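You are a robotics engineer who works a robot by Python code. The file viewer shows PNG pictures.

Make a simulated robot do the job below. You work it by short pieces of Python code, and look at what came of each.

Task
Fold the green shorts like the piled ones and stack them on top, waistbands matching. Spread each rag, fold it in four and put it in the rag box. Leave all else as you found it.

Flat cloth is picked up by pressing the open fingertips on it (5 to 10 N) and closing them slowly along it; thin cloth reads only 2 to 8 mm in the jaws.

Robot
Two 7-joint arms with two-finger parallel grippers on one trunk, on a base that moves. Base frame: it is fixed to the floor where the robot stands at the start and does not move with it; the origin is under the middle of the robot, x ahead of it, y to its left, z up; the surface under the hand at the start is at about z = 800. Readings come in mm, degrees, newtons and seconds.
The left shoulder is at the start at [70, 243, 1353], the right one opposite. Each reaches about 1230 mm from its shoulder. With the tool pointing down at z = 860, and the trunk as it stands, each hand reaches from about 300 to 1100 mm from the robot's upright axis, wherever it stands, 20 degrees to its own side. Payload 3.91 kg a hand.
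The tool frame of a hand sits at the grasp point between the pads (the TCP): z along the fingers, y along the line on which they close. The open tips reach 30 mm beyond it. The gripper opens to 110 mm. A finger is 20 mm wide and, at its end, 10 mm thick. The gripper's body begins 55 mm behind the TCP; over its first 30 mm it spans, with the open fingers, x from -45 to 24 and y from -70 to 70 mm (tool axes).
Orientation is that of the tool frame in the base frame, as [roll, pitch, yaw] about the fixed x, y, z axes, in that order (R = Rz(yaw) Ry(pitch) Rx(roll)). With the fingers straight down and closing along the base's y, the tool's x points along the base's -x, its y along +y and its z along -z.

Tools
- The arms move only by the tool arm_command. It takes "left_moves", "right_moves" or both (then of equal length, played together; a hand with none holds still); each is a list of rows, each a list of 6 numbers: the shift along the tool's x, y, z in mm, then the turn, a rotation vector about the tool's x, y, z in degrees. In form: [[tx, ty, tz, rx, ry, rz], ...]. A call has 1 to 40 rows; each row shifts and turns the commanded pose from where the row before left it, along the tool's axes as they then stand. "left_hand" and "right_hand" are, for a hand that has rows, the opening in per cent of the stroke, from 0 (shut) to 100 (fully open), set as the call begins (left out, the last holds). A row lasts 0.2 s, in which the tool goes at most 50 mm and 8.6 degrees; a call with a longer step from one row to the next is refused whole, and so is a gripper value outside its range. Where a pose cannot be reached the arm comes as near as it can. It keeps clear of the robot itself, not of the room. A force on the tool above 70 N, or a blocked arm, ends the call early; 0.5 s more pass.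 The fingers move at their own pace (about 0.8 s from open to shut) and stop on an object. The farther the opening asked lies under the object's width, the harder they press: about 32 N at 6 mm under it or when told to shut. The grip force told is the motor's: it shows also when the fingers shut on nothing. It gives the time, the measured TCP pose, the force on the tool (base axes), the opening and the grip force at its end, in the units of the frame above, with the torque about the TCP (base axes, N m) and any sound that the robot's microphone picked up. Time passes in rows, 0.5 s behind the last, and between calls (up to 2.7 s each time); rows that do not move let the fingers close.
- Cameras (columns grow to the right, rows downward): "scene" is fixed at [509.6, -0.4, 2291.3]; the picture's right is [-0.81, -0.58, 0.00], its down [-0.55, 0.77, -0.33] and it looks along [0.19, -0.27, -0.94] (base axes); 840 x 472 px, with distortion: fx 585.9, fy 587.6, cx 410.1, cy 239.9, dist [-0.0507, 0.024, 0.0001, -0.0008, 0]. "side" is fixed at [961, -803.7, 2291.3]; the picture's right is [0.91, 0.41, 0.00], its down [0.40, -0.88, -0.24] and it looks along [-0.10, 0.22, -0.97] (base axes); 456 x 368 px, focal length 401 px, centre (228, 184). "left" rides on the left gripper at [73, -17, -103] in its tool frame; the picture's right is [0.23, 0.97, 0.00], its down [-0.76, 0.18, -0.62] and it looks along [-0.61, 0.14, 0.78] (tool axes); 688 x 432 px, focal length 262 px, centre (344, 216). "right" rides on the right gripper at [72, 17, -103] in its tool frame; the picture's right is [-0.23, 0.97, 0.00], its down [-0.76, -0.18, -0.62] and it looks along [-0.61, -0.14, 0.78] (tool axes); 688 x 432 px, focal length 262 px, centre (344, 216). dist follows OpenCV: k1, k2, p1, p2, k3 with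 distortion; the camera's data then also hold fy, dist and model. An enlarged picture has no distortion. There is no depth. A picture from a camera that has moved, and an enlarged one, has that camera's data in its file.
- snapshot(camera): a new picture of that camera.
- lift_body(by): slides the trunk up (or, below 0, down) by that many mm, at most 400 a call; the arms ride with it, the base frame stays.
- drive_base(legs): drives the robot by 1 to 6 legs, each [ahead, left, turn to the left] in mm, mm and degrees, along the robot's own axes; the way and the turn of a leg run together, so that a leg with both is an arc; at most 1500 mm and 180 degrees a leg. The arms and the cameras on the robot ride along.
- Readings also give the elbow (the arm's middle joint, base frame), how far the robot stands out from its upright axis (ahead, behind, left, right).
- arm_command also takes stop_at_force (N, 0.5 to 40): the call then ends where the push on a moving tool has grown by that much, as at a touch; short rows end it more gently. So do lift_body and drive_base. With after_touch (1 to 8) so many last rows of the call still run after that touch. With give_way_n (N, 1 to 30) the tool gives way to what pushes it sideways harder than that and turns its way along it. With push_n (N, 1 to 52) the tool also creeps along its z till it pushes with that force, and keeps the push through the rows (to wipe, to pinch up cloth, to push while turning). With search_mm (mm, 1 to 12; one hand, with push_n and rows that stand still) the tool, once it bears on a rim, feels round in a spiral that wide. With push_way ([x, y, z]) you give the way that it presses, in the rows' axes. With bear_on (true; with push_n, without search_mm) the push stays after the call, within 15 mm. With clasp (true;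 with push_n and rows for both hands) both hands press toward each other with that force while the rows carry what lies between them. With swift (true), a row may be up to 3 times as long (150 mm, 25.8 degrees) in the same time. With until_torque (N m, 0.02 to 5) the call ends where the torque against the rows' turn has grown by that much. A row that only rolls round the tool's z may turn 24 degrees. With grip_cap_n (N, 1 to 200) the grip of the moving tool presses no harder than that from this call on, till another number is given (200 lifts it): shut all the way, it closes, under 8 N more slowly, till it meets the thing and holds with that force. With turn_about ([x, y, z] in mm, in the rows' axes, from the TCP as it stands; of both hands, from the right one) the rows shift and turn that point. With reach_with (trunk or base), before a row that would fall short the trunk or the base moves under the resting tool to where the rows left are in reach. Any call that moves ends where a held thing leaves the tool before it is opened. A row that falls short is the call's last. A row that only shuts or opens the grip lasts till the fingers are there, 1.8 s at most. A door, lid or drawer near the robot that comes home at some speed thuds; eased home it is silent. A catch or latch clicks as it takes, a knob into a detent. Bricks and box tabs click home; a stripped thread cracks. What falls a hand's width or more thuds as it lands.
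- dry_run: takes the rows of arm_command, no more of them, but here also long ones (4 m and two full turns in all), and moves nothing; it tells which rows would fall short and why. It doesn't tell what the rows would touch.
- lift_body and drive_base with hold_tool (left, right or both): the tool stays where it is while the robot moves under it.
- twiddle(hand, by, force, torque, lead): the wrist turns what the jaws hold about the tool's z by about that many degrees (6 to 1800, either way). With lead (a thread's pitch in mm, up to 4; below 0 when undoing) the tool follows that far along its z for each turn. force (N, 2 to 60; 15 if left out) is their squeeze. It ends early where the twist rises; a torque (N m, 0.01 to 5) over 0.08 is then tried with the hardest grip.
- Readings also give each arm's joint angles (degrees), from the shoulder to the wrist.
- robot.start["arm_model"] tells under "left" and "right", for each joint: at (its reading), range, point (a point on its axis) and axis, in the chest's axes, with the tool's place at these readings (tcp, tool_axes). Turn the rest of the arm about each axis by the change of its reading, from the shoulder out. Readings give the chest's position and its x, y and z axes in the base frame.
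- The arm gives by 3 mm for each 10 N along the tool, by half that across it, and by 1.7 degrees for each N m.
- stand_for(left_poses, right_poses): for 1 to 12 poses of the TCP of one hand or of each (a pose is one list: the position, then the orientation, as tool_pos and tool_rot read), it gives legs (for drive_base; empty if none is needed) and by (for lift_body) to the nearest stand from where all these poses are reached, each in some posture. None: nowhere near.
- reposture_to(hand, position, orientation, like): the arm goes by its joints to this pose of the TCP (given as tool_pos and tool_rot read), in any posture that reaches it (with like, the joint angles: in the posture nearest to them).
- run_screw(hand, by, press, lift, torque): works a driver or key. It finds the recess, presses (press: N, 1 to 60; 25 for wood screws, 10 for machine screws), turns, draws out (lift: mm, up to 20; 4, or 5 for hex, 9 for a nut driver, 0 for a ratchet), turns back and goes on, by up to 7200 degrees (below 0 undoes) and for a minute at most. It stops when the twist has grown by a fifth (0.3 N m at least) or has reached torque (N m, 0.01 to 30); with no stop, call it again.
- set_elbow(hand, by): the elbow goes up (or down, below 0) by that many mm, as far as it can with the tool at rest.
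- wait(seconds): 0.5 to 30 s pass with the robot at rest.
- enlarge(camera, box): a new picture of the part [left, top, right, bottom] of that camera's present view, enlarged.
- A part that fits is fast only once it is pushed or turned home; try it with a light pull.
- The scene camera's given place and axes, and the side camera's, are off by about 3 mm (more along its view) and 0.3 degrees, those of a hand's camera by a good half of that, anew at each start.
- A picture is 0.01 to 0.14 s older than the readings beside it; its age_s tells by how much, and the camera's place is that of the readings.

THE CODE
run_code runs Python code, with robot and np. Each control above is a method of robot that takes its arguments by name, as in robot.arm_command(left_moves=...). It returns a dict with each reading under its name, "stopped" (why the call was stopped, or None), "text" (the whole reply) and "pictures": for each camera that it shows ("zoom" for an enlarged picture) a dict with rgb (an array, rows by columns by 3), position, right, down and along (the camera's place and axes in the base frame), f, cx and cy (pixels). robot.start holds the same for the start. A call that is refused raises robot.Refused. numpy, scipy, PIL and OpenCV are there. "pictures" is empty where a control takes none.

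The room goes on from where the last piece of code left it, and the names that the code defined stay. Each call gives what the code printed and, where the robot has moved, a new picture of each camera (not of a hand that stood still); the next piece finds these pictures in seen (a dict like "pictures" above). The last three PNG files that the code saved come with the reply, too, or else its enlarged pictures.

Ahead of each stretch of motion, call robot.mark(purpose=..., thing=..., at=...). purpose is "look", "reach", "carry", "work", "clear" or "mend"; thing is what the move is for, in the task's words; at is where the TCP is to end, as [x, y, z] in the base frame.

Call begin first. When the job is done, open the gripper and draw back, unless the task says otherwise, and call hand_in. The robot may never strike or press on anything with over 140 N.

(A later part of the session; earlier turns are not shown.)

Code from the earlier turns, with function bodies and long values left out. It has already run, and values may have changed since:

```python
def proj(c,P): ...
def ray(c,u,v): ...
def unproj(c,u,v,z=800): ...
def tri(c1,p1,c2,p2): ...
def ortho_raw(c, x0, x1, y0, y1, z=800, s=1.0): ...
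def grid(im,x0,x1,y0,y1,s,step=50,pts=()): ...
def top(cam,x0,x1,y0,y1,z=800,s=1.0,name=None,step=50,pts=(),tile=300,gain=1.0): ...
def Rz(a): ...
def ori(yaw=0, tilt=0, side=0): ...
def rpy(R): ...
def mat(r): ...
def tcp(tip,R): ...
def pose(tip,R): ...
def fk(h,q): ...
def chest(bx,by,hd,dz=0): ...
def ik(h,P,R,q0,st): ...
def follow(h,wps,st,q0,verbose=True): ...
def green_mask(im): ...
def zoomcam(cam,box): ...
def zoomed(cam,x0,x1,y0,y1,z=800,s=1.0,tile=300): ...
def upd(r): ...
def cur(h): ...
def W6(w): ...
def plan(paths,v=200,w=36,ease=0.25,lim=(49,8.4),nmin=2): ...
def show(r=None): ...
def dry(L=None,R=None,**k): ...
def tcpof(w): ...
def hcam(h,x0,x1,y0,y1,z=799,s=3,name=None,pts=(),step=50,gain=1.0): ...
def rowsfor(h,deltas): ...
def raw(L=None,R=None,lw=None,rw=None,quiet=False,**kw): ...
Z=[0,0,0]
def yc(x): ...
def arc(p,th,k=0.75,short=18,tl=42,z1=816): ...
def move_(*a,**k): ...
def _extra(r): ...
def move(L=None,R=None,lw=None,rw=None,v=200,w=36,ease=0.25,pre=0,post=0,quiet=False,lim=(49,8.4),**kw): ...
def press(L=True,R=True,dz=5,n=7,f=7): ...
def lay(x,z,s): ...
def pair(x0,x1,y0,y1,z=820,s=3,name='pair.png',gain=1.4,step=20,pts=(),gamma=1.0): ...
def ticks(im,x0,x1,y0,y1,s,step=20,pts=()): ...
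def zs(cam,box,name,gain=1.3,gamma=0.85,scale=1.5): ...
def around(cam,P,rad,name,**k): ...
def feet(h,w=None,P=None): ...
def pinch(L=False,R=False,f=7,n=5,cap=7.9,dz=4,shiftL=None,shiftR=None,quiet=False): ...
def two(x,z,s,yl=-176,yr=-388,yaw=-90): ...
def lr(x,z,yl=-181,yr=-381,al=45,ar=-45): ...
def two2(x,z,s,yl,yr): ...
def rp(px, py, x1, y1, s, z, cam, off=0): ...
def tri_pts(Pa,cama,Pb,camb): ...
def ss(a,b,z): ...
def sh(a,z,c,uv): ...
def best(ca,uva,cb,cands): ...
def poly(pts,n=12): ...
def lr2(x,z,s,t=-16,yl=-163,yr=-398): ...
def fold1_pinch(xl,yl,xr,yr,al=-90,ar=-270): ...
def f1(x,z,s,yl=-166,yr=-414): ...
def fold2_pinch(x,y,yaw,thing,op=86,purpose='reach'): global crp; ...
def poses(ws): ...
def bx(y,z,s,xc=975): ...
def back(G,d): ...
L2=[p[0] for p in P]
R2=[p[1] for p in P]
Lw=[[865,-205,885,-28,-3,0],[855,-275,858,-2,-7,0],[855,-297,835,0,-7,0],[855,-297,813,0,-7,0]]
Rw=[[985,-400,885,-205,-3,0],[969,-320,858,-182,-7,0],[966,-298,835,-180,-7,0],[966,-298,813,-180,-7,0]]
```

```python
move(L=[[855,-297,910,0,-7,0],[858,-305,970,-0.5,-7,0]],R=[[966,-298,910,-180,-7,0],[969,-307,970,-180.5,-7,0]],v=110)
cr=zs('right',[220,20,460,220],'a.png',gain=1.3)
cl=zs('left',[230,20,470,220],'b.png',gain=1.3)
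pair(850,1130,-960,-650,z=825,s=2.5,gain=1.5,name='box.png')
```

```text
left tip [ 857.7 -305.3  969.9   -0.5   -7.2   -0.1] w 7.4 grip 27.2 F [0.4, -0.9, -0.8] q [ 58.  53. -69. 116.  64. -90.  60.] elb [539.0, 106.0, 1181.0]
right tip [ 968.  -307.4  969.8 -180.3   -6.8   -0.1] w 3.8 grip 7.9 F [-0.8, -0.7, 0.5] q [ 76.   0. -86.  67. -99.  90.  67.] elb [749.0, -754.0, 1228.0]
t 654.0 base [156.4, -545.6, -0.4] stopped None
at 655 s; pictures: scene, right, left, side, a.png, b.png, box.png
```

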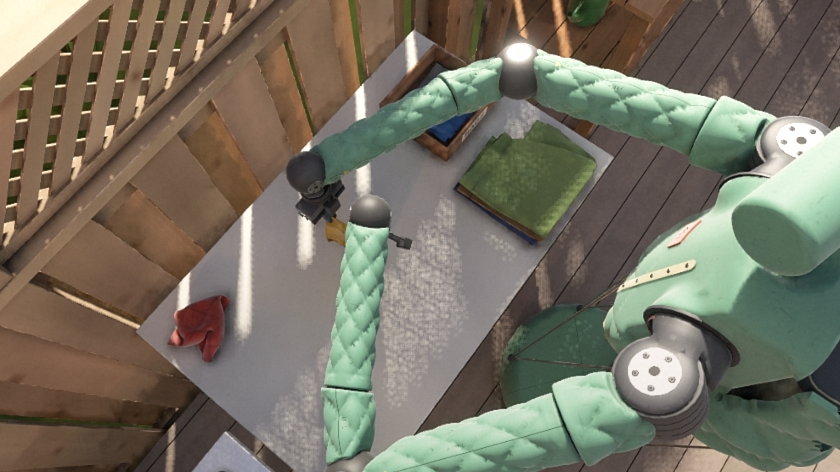

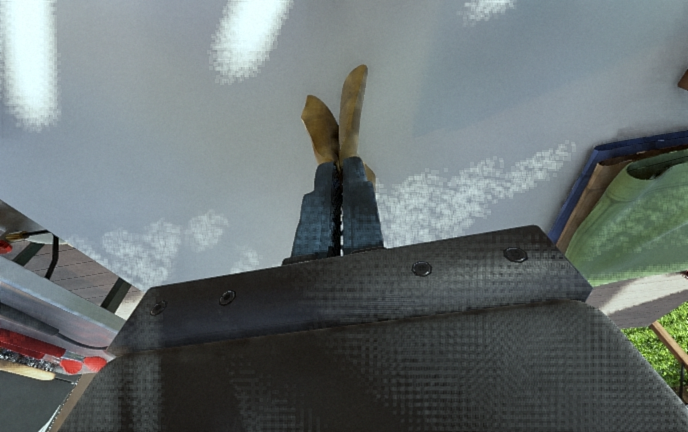

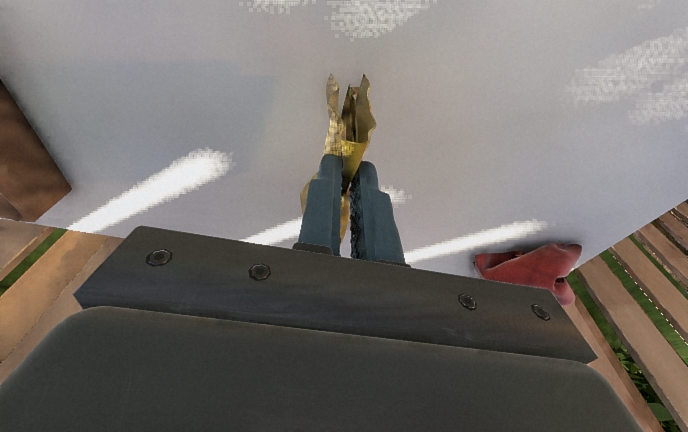

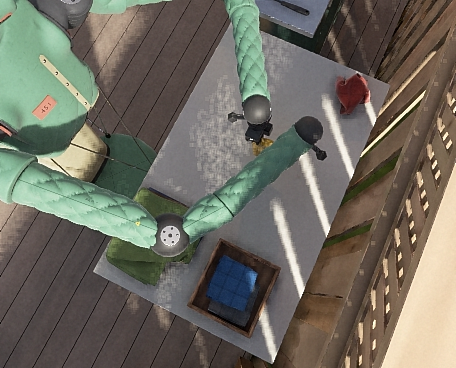

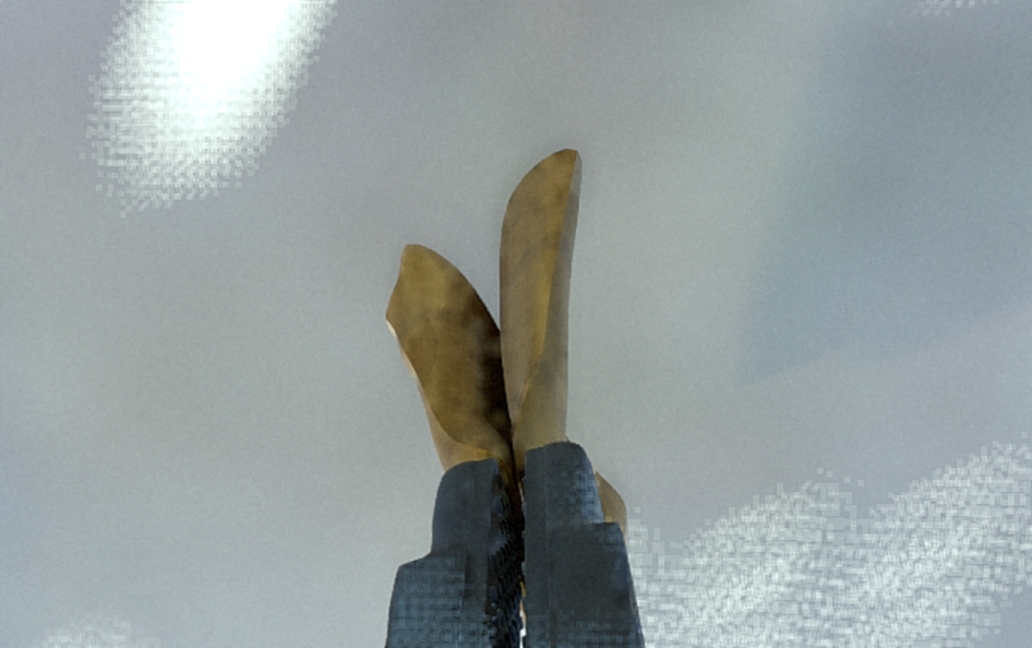

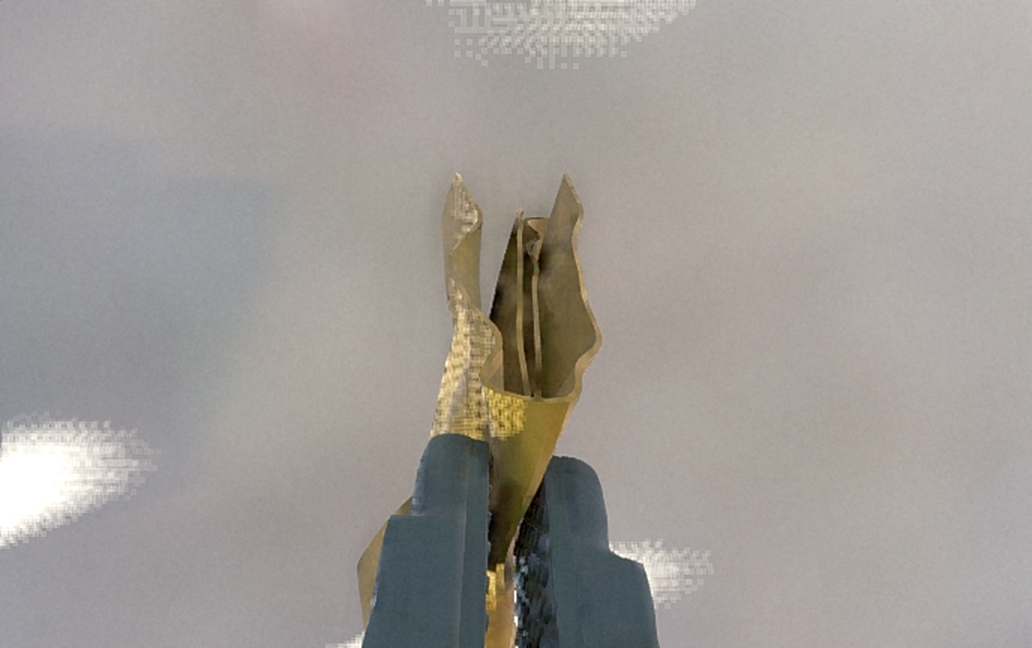

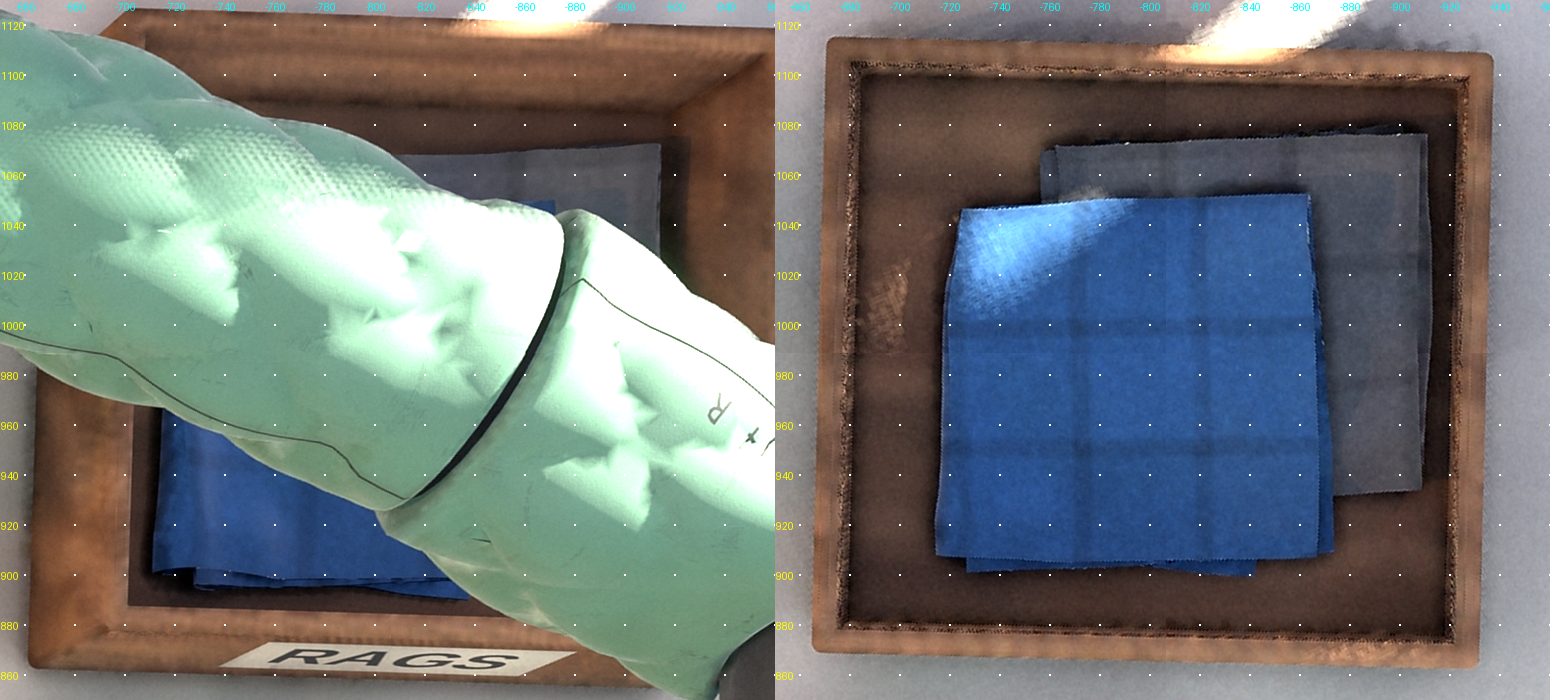

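```python
seq=[(-450,975,5,960),(-590,972,12,990),(-690,930,20,992),(-750,899,20,992),(-810,870,15,992),(-862,848,6,992)]
P=[bx(y,z,s,xc) for y,z,s,xc in seq]
Lw=[p[0] for p in P]; Rw=[p[1] for p in P]
for p in Rw: p[0]-=1
dry(L=Lw,R=Rw)
robot.mark(purpose='carry',thing='folded yellow rag to the rag box',at=tcpof(Lw[-1]))
move(L=Lw,R=Rw,v=130)
cr=zs('right',[120,20,560,260],'a.png',gain=1.5)
cl=zs('left',[130,20,570,260],'b.png',gain=1.5)
pair(850,1130,-960,-650,z=832,s=2.5,gain=1.5,name='box.png')
```

```text
16 every row is in reach
left tip [ 933.6 -862.1  848.1   -1.9   -6.9   -6.1] w 7.4 grip 26.7 F [2.3, -1.0, -0.6] q [ 64.  -8. -85.  63.  54. -89.  70.] elb [705.0, -420.0, 1129.0]
right tip [1045.9 -864.7  847.6 -181.8   -7.     6. ] w 3.8 grip 8.2 F [-2.4, -0.8, 0.5] q [ 66.  40. -81.  72. -97.  81.  32.] elb [626.0, -1108.0, 1187.0]
t 660.7 base [156.4, -545.6, -0.4] stopped None
at 661 s; pictures: scene, right, left, side, a.png, b.png, box.png
```

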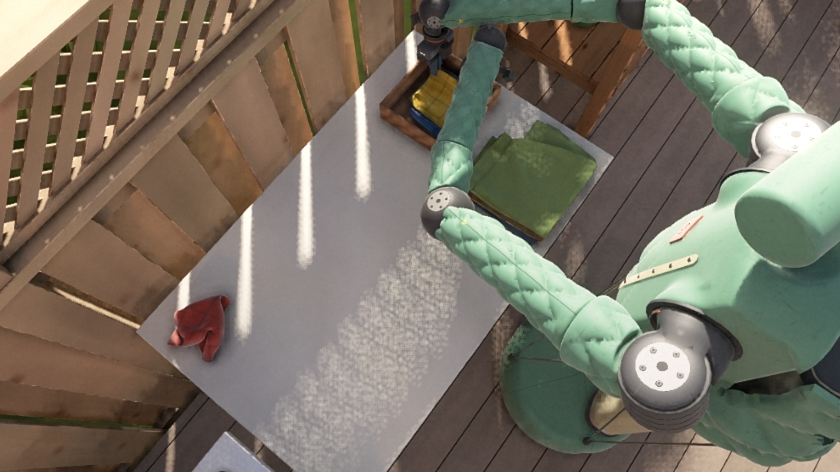

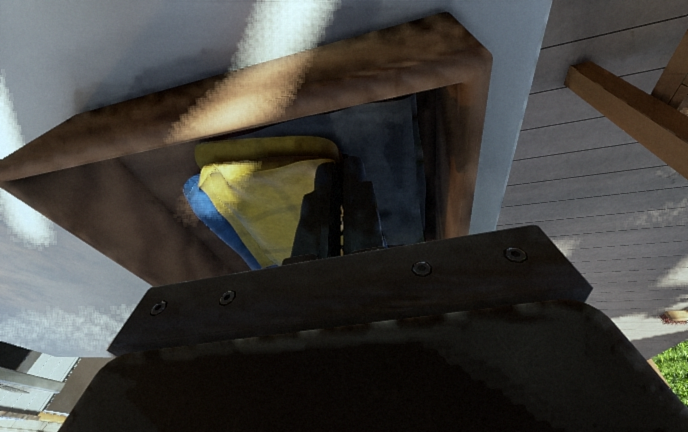

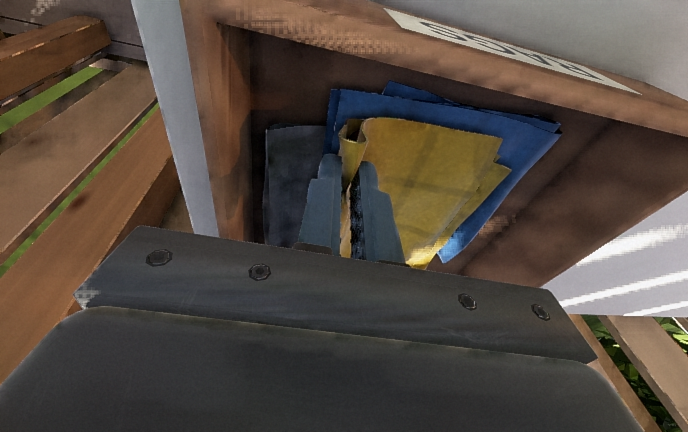

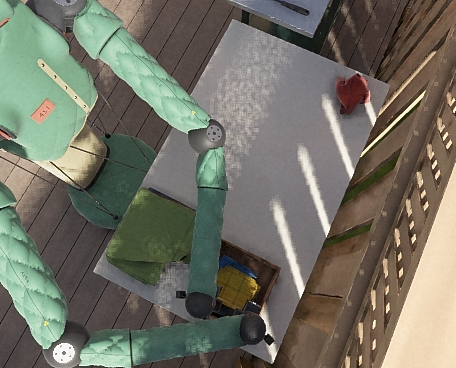

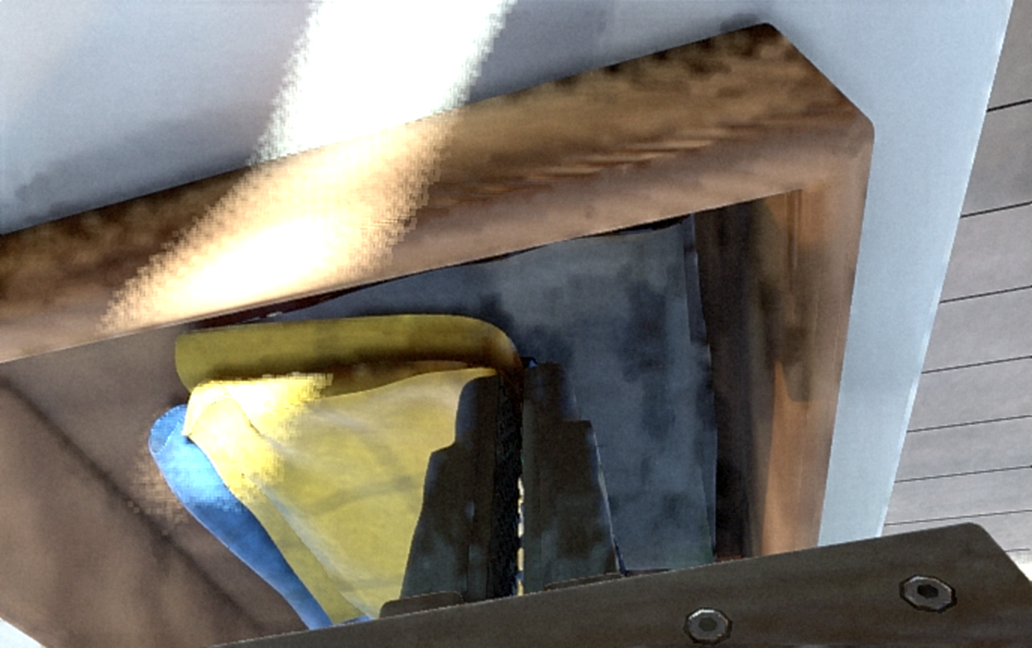

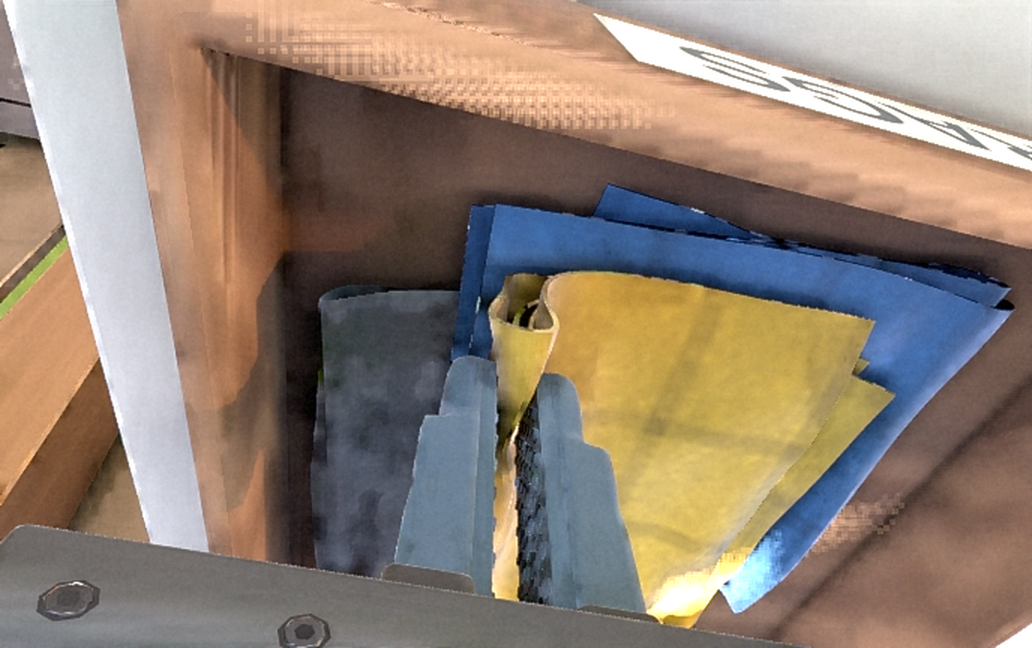

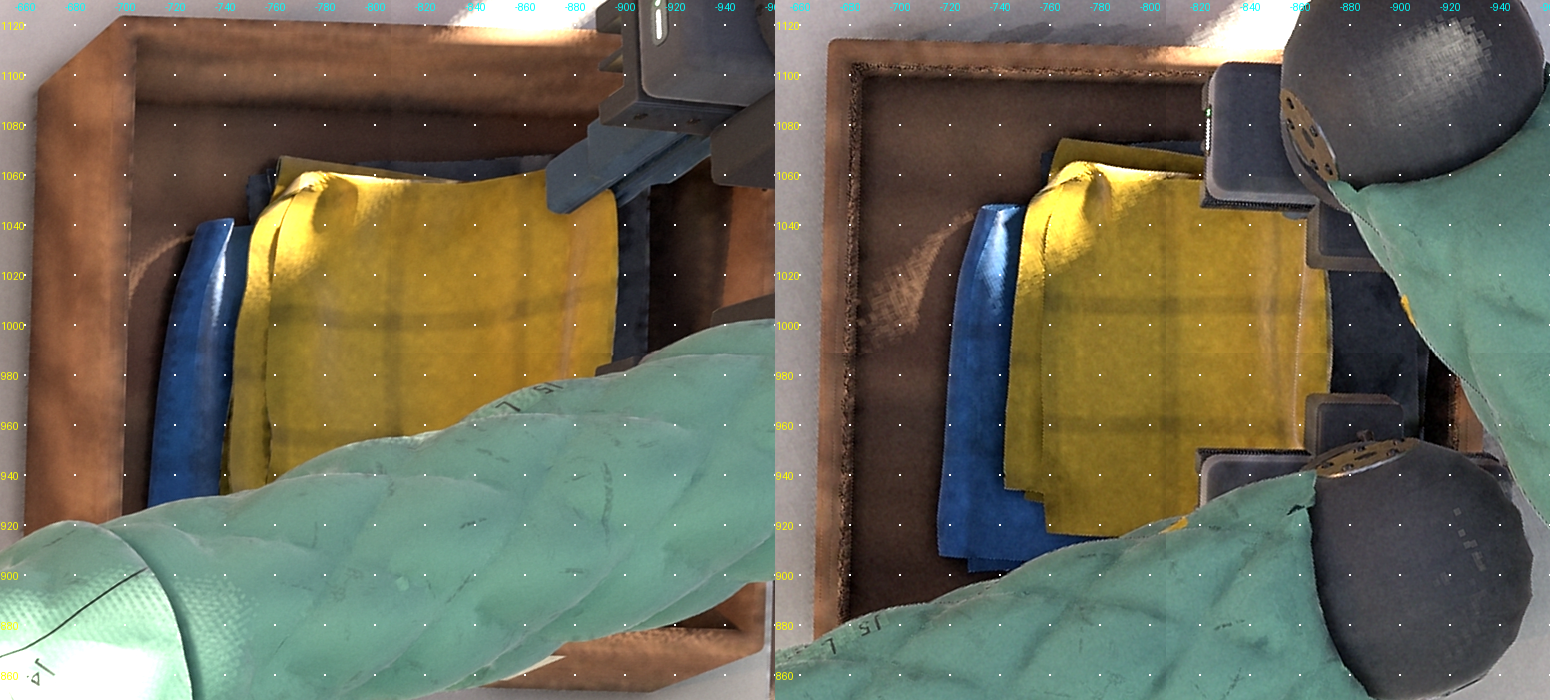

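```python
robot.mark(purpose='clear',thing='yellow rag in the rag box',at=[930,-760,1010])
raw(L=[[0,-3,-1],[0,-5,-1],[0,-6,0],[0,-5,2]],R=[[0,-3,-1],[0,-5,-1],[0,-6,0],[0,-5,2]],lw=27,rw=25,quiet=True)
Lw=[[934,-884,875,-1.6,-7,-4],[930,-870,940,-1.6,-7,0],[915,-700,1000,-10,-4,0],[930,-520,1010,-25,0,0]]
Rw=[[1046,-887,875,-181.6,-7,4],[1046,-880,940,-181.6,-7,0],[1020,-830,1010,-172,-4,0],[900,-730,1060,-155,5,0]]
dry(L=Lw,R=Rw)
move(L=Lw[:2],R=Rw[:2],v=130)
cr=zs('right',[160,40,520,260],'a.png',gain=1.5)
cl=zs('left',[170,40,530,260],'b.png',gain=1.5)
pair(1000,1220,-50,200,z=825,s=3.2,gain=1.5,name='red.png')
```

```text
14 every row is in reach
left tip [ 929.5 -871.   940.1   -1.4   -7.3    0.1] w 26.6 grip 0.0 F [0.4, -1.0, -0.4] q [ 67.  -6. -80.  71.  57. -91.  73.] elb [722.0, -393.0, 1154.0]
right tip [1045.7 -880.3  940.2 -181.7   -6.8   -0.2] w 25.0 grip 0.0 F [-0.7, -0.7, 0.3] q [ 72.  42. -82.  77. -99.  89.  36.] elb [629.0, -1124.0, 1234.0]
t 663.2 base [156.4, -545.6, -0.5] stopped None
at 663 s; pictures: scene, right, left, side, a.png, b.png, red.png
```

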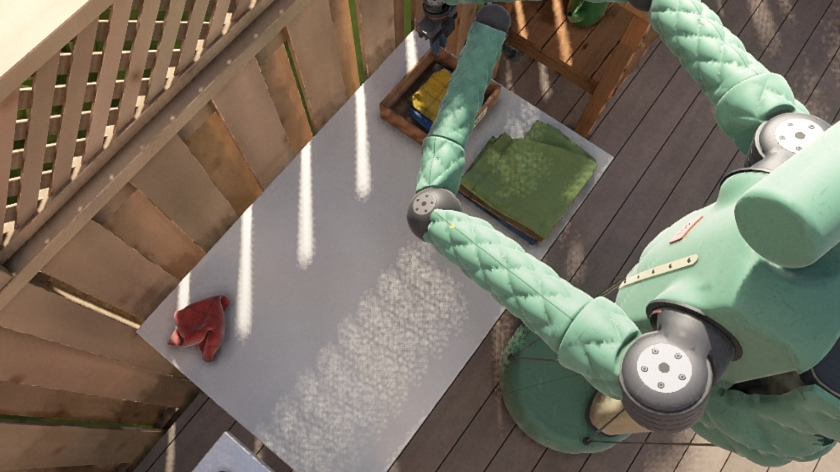

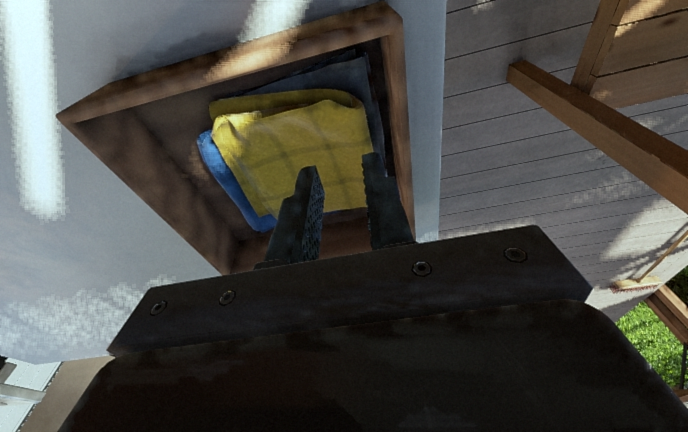

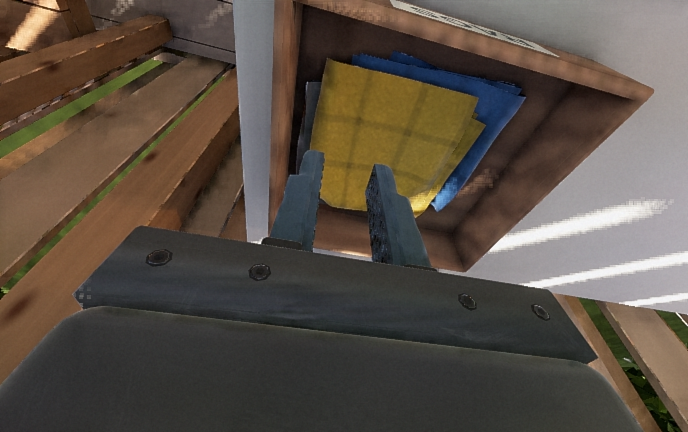

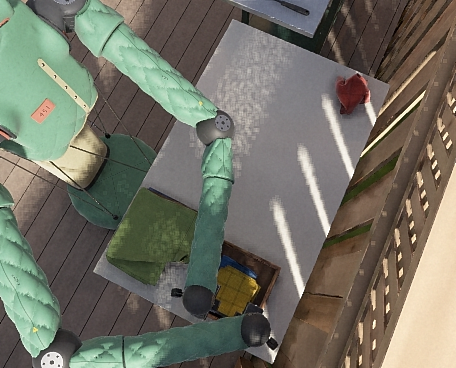

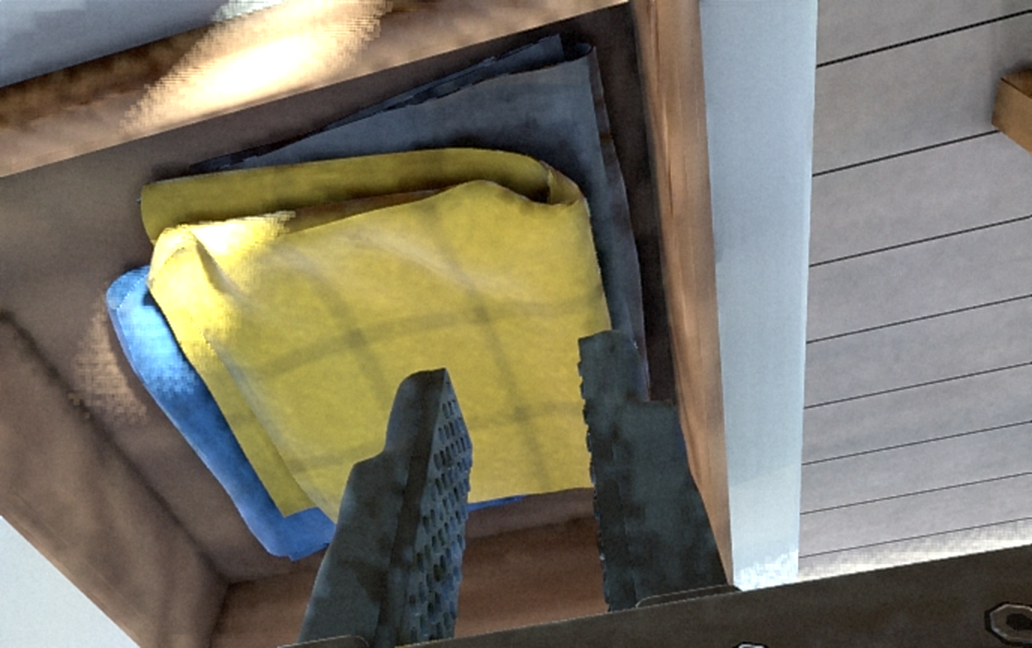

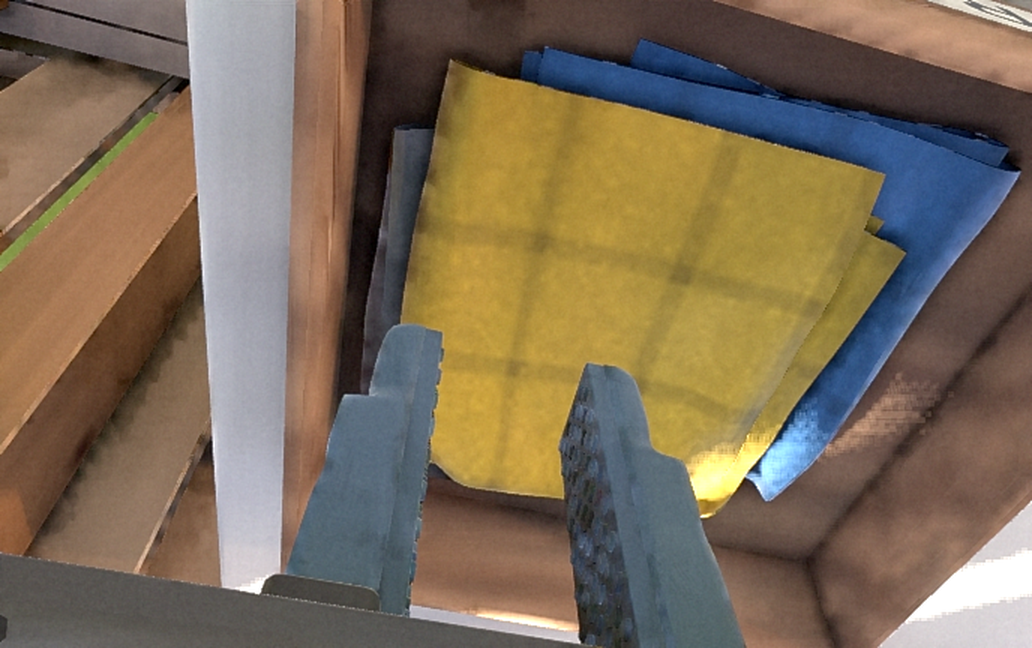

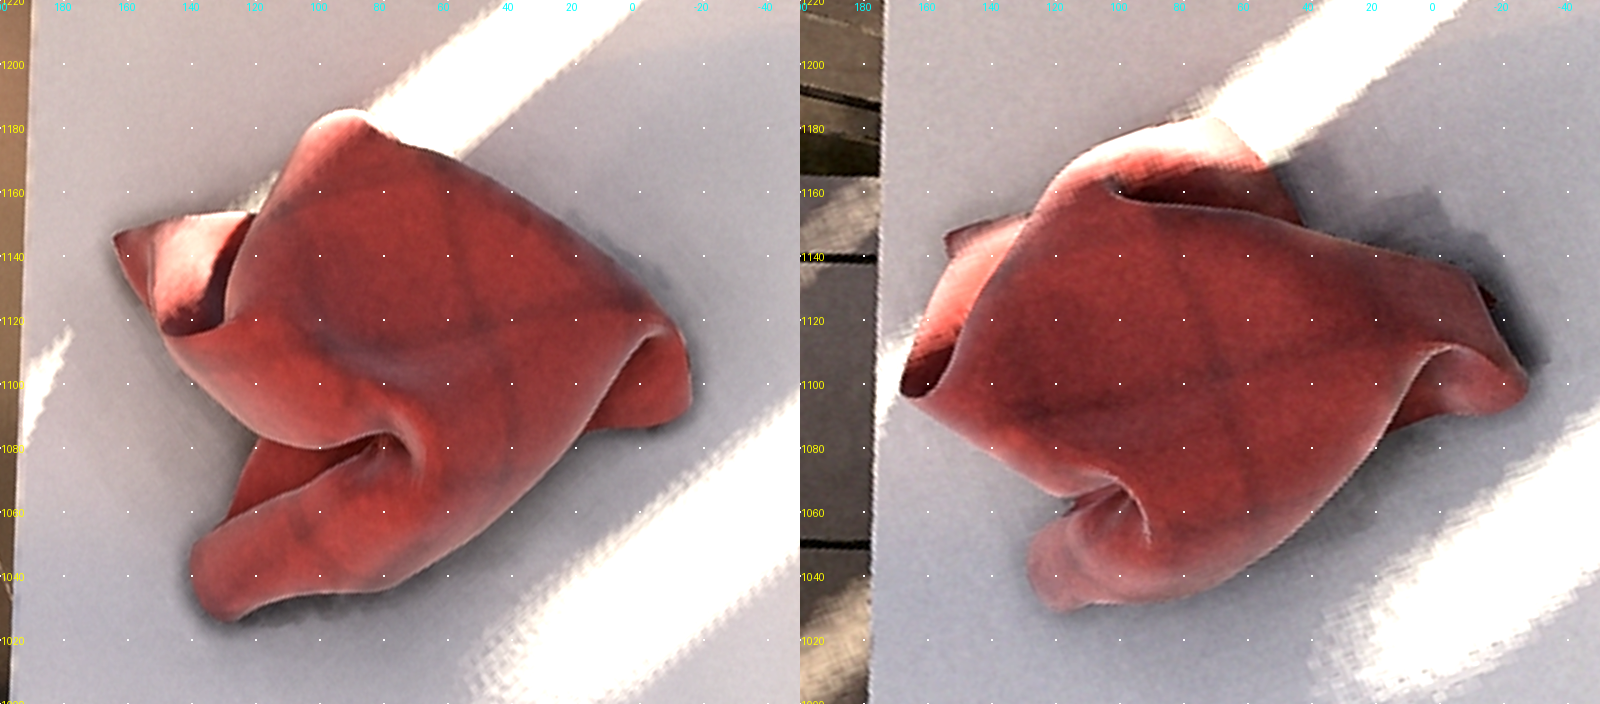

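```python
ca=around('scene',[[1140,150,810]],55,'a.png',gain=1.5,gamma=0.8)
cb=around('side',[[1120,90,820]],125,'b.png',gain=1.5,gamma=0.8,scale=2.2)
cc=around('scene',[[1105,70,820]],110,'c.png',gain=1.5,gamma=0.8)
```

```text
at 663 s; pictures: a.png, b.png, c.png
```

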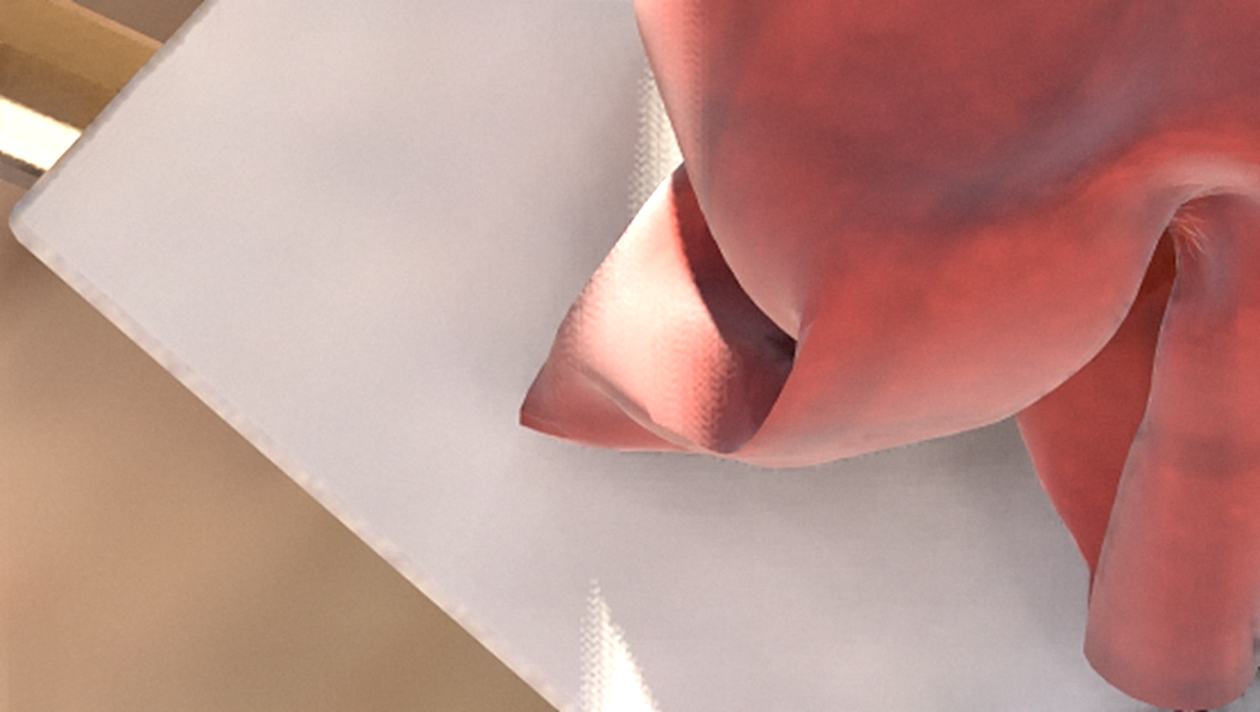

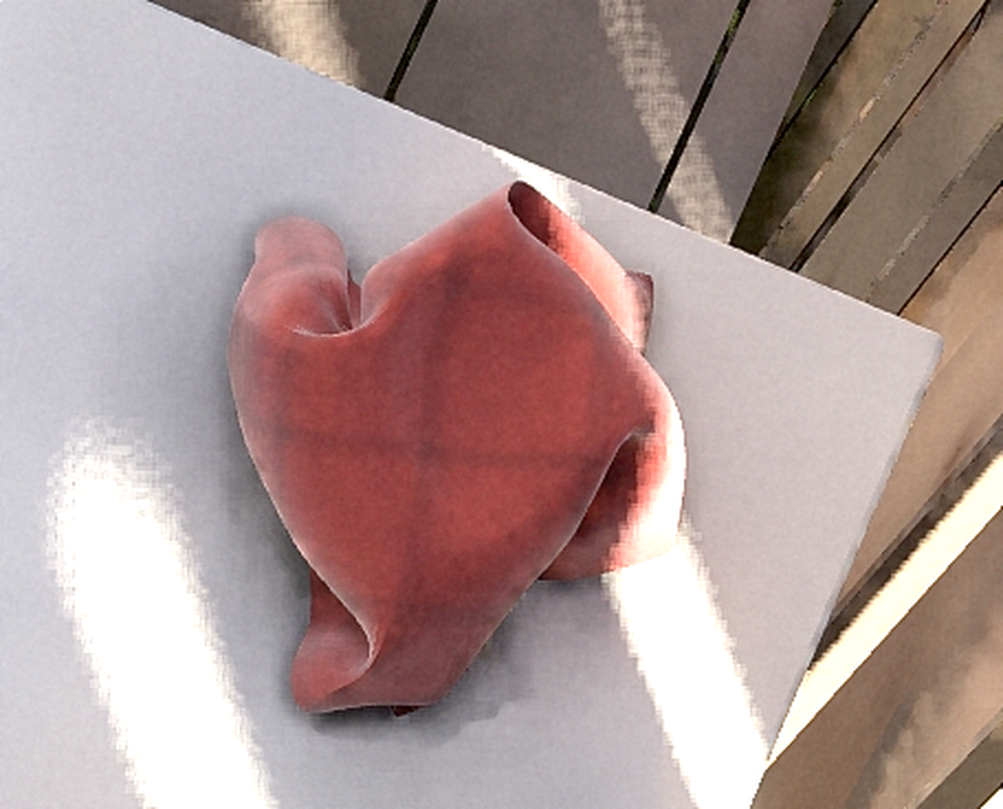

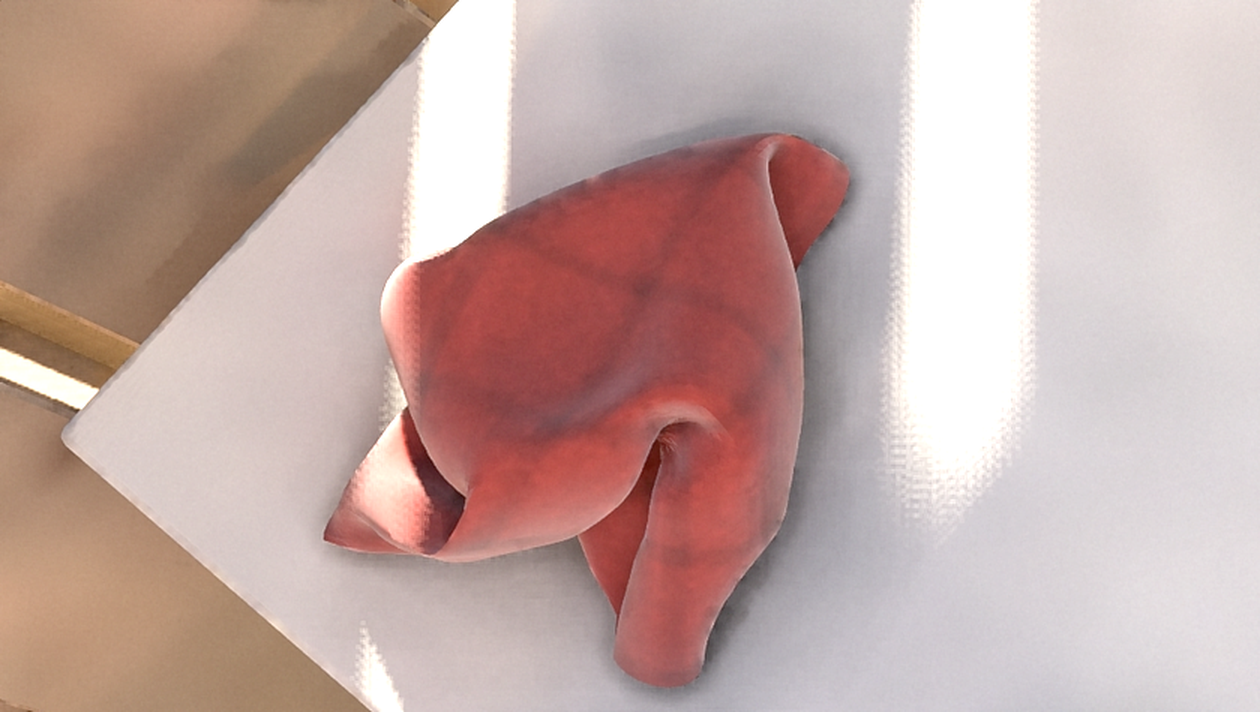

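```python
Lw=[[920,-700,1000,-2,-4,0],[960,-400,1010,0,0,0],[1080,-70,930,0,0,0]]
Rw=[[1030,-850,1010,-170,5,0],[930,-720,1050,-140,40,0],[800,-560,1040,-112,78,0]]
dry(L=Lw,R=Rw)
robot.mark(purpose='reach',thing='red rag',at=tcpof([1120,0,830,0,0,0]))
move(L=Lw,R=Rw,lw=45,rw=27,v=230,w=40)
cl=around('left',[[1115,10,815]],70,'a.png',gain=1.4,gamma=0.8)
cr=around('right',[[1110,50,820]],100,'b.png',gain=1.5,gamma=0.8)
pair(850,1130,-960,-650,z=835,s=2.5,gain=1.5,name='box.png')
```

```text
22 every row is in reach
left tip [1082.5  -70.5  928.2   -0.2    0.2    0.1] w 45.4 grip 0.1 F [0.5, -1.0, -0.6] q [ 65.  47. -69.  69.  73. -86.  20.] elb [593.0, 68.0, 1202.0]
right tip [ 800.6 -560.3 1041.5 -112.8   77.9    1.1] w 28.2 grip 0.0 F [-0.8, 0.3, 3.2] q [  55.   55.  -82.  124. -124.    6.    5.] elb [502.0, -1210.0, 1165.0]
t 668.6 base [156.4, -545.6, -0.4] stopped None
at 669 s; pictures: scene, right, left, side, a.png, b.png, box.png
```

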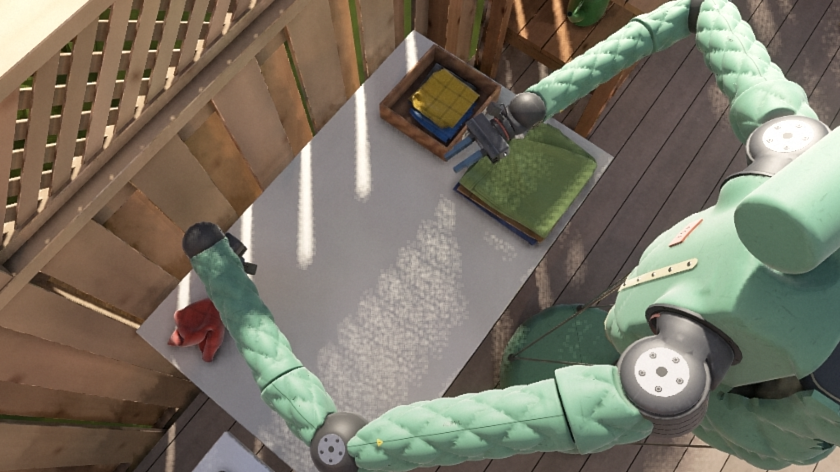

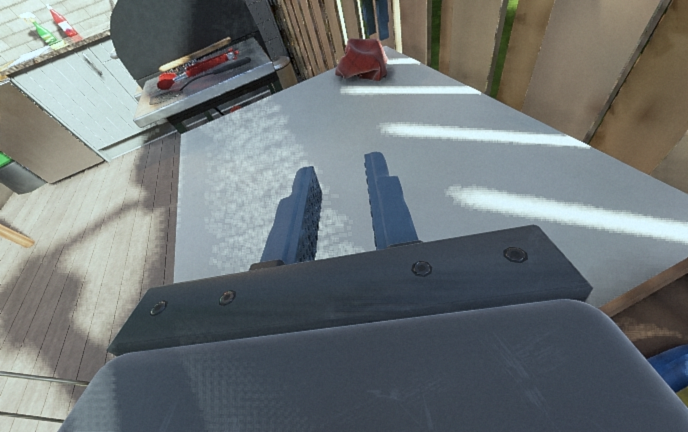

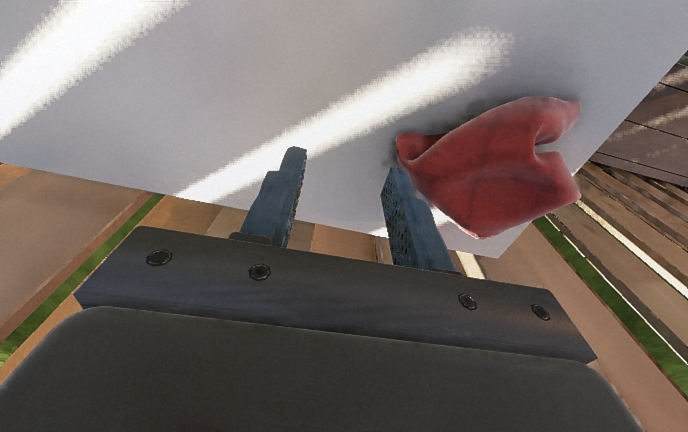

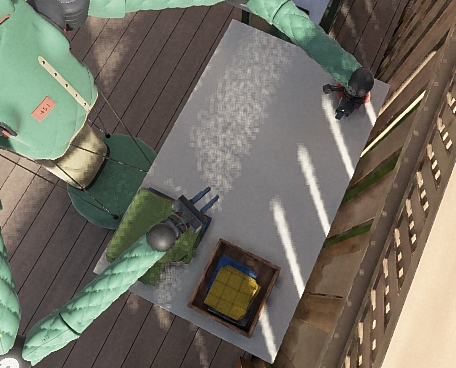

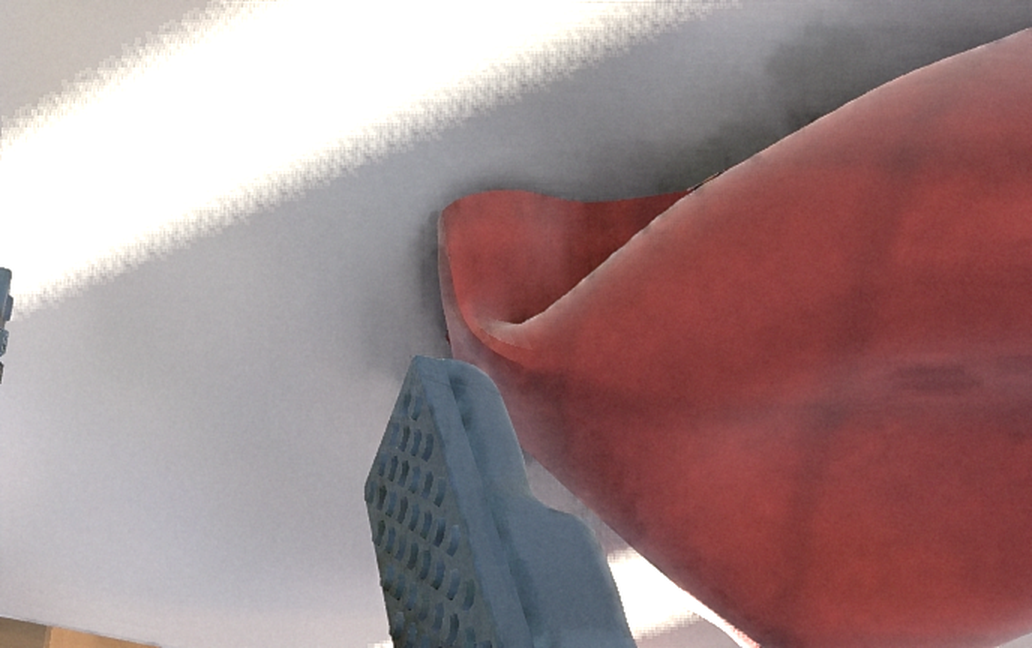

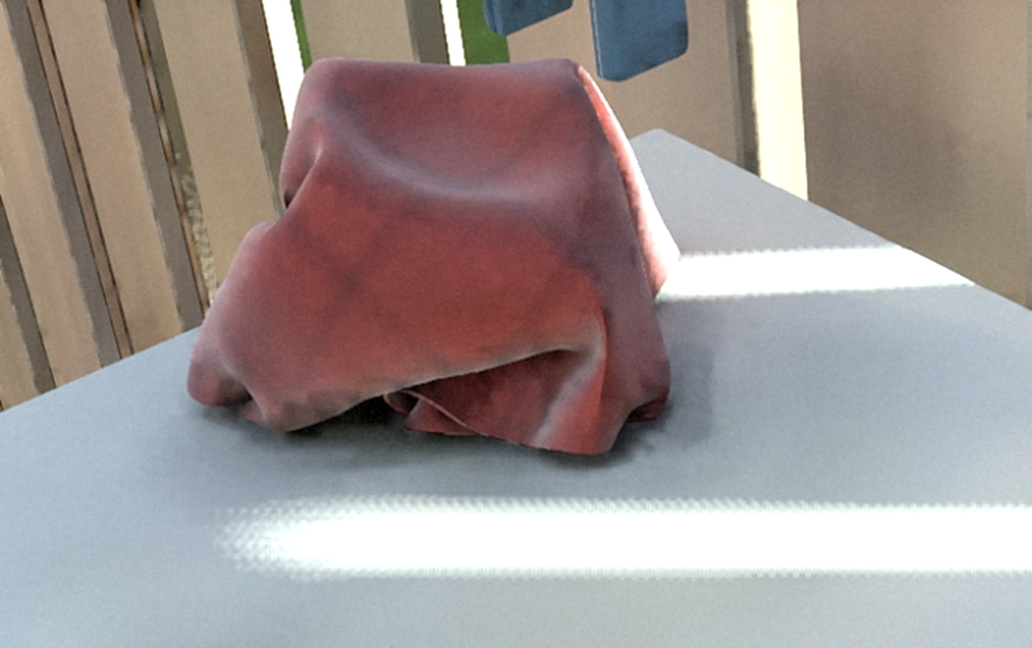

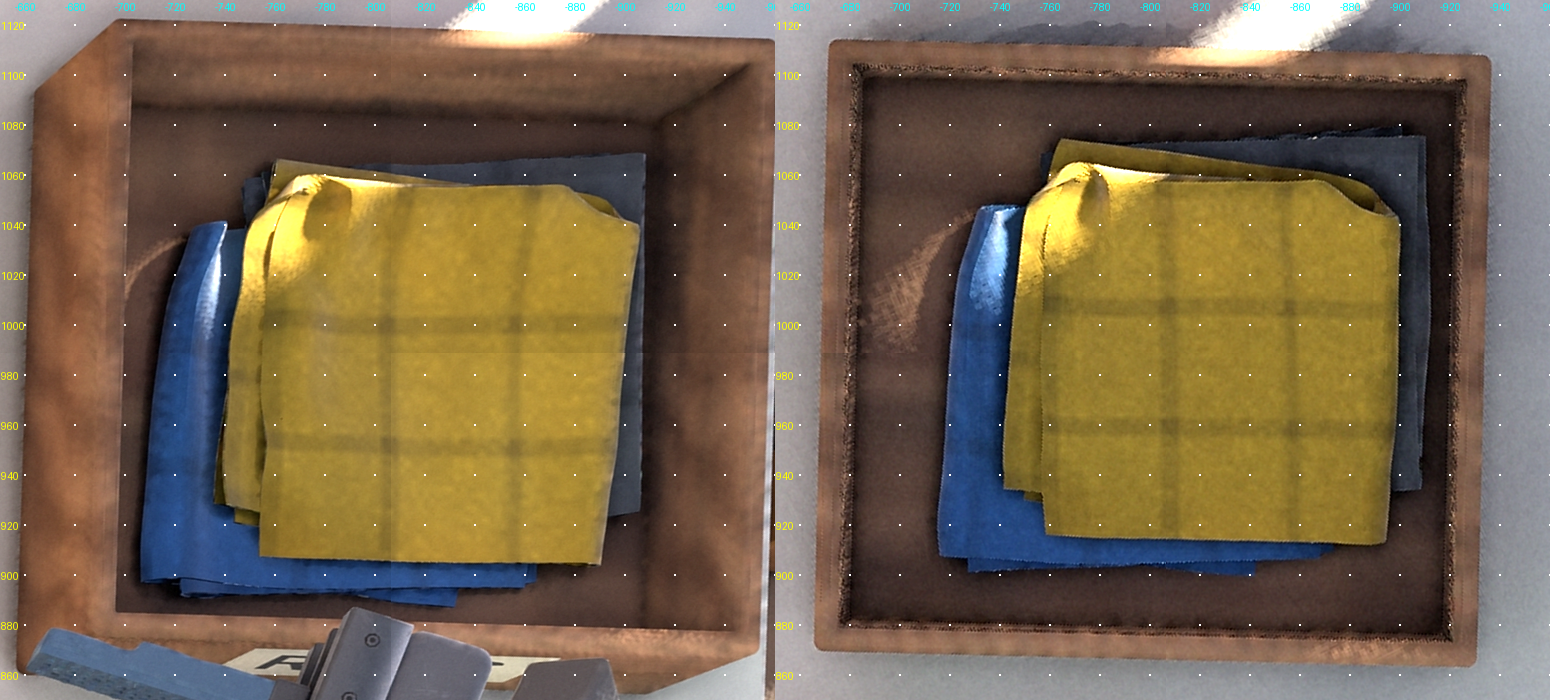

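```python
cr2=around('right',[[1110,-5,810]],50,'a.png',gain=2.0,gamma=0.75)
P1=tri(cr,(600,455),cb,(310,712)); P2=tri(cr,(575,60),cb,(630,432)); P3=tri(cr,(330,58),cb,(515,185)); P4=tri(cr,(598,345),cb,(372,655)); P5=tri(cr,(660,420),cb,(398,716))
for p in (P1,P2,P3,P4,P5): print(p[0].round(1),round(p[1],1))
```

```text
[1101.   -15.6  805.4] 4.3
[1150.6   71.6  875.7] 2.6
[1092.8  126.   885.8] 3.7
[1109.9   -3.3  829.8] 3.0
[1127.2   -3.8  801.8] 3.4
at 669 s; pictures: a.png
```

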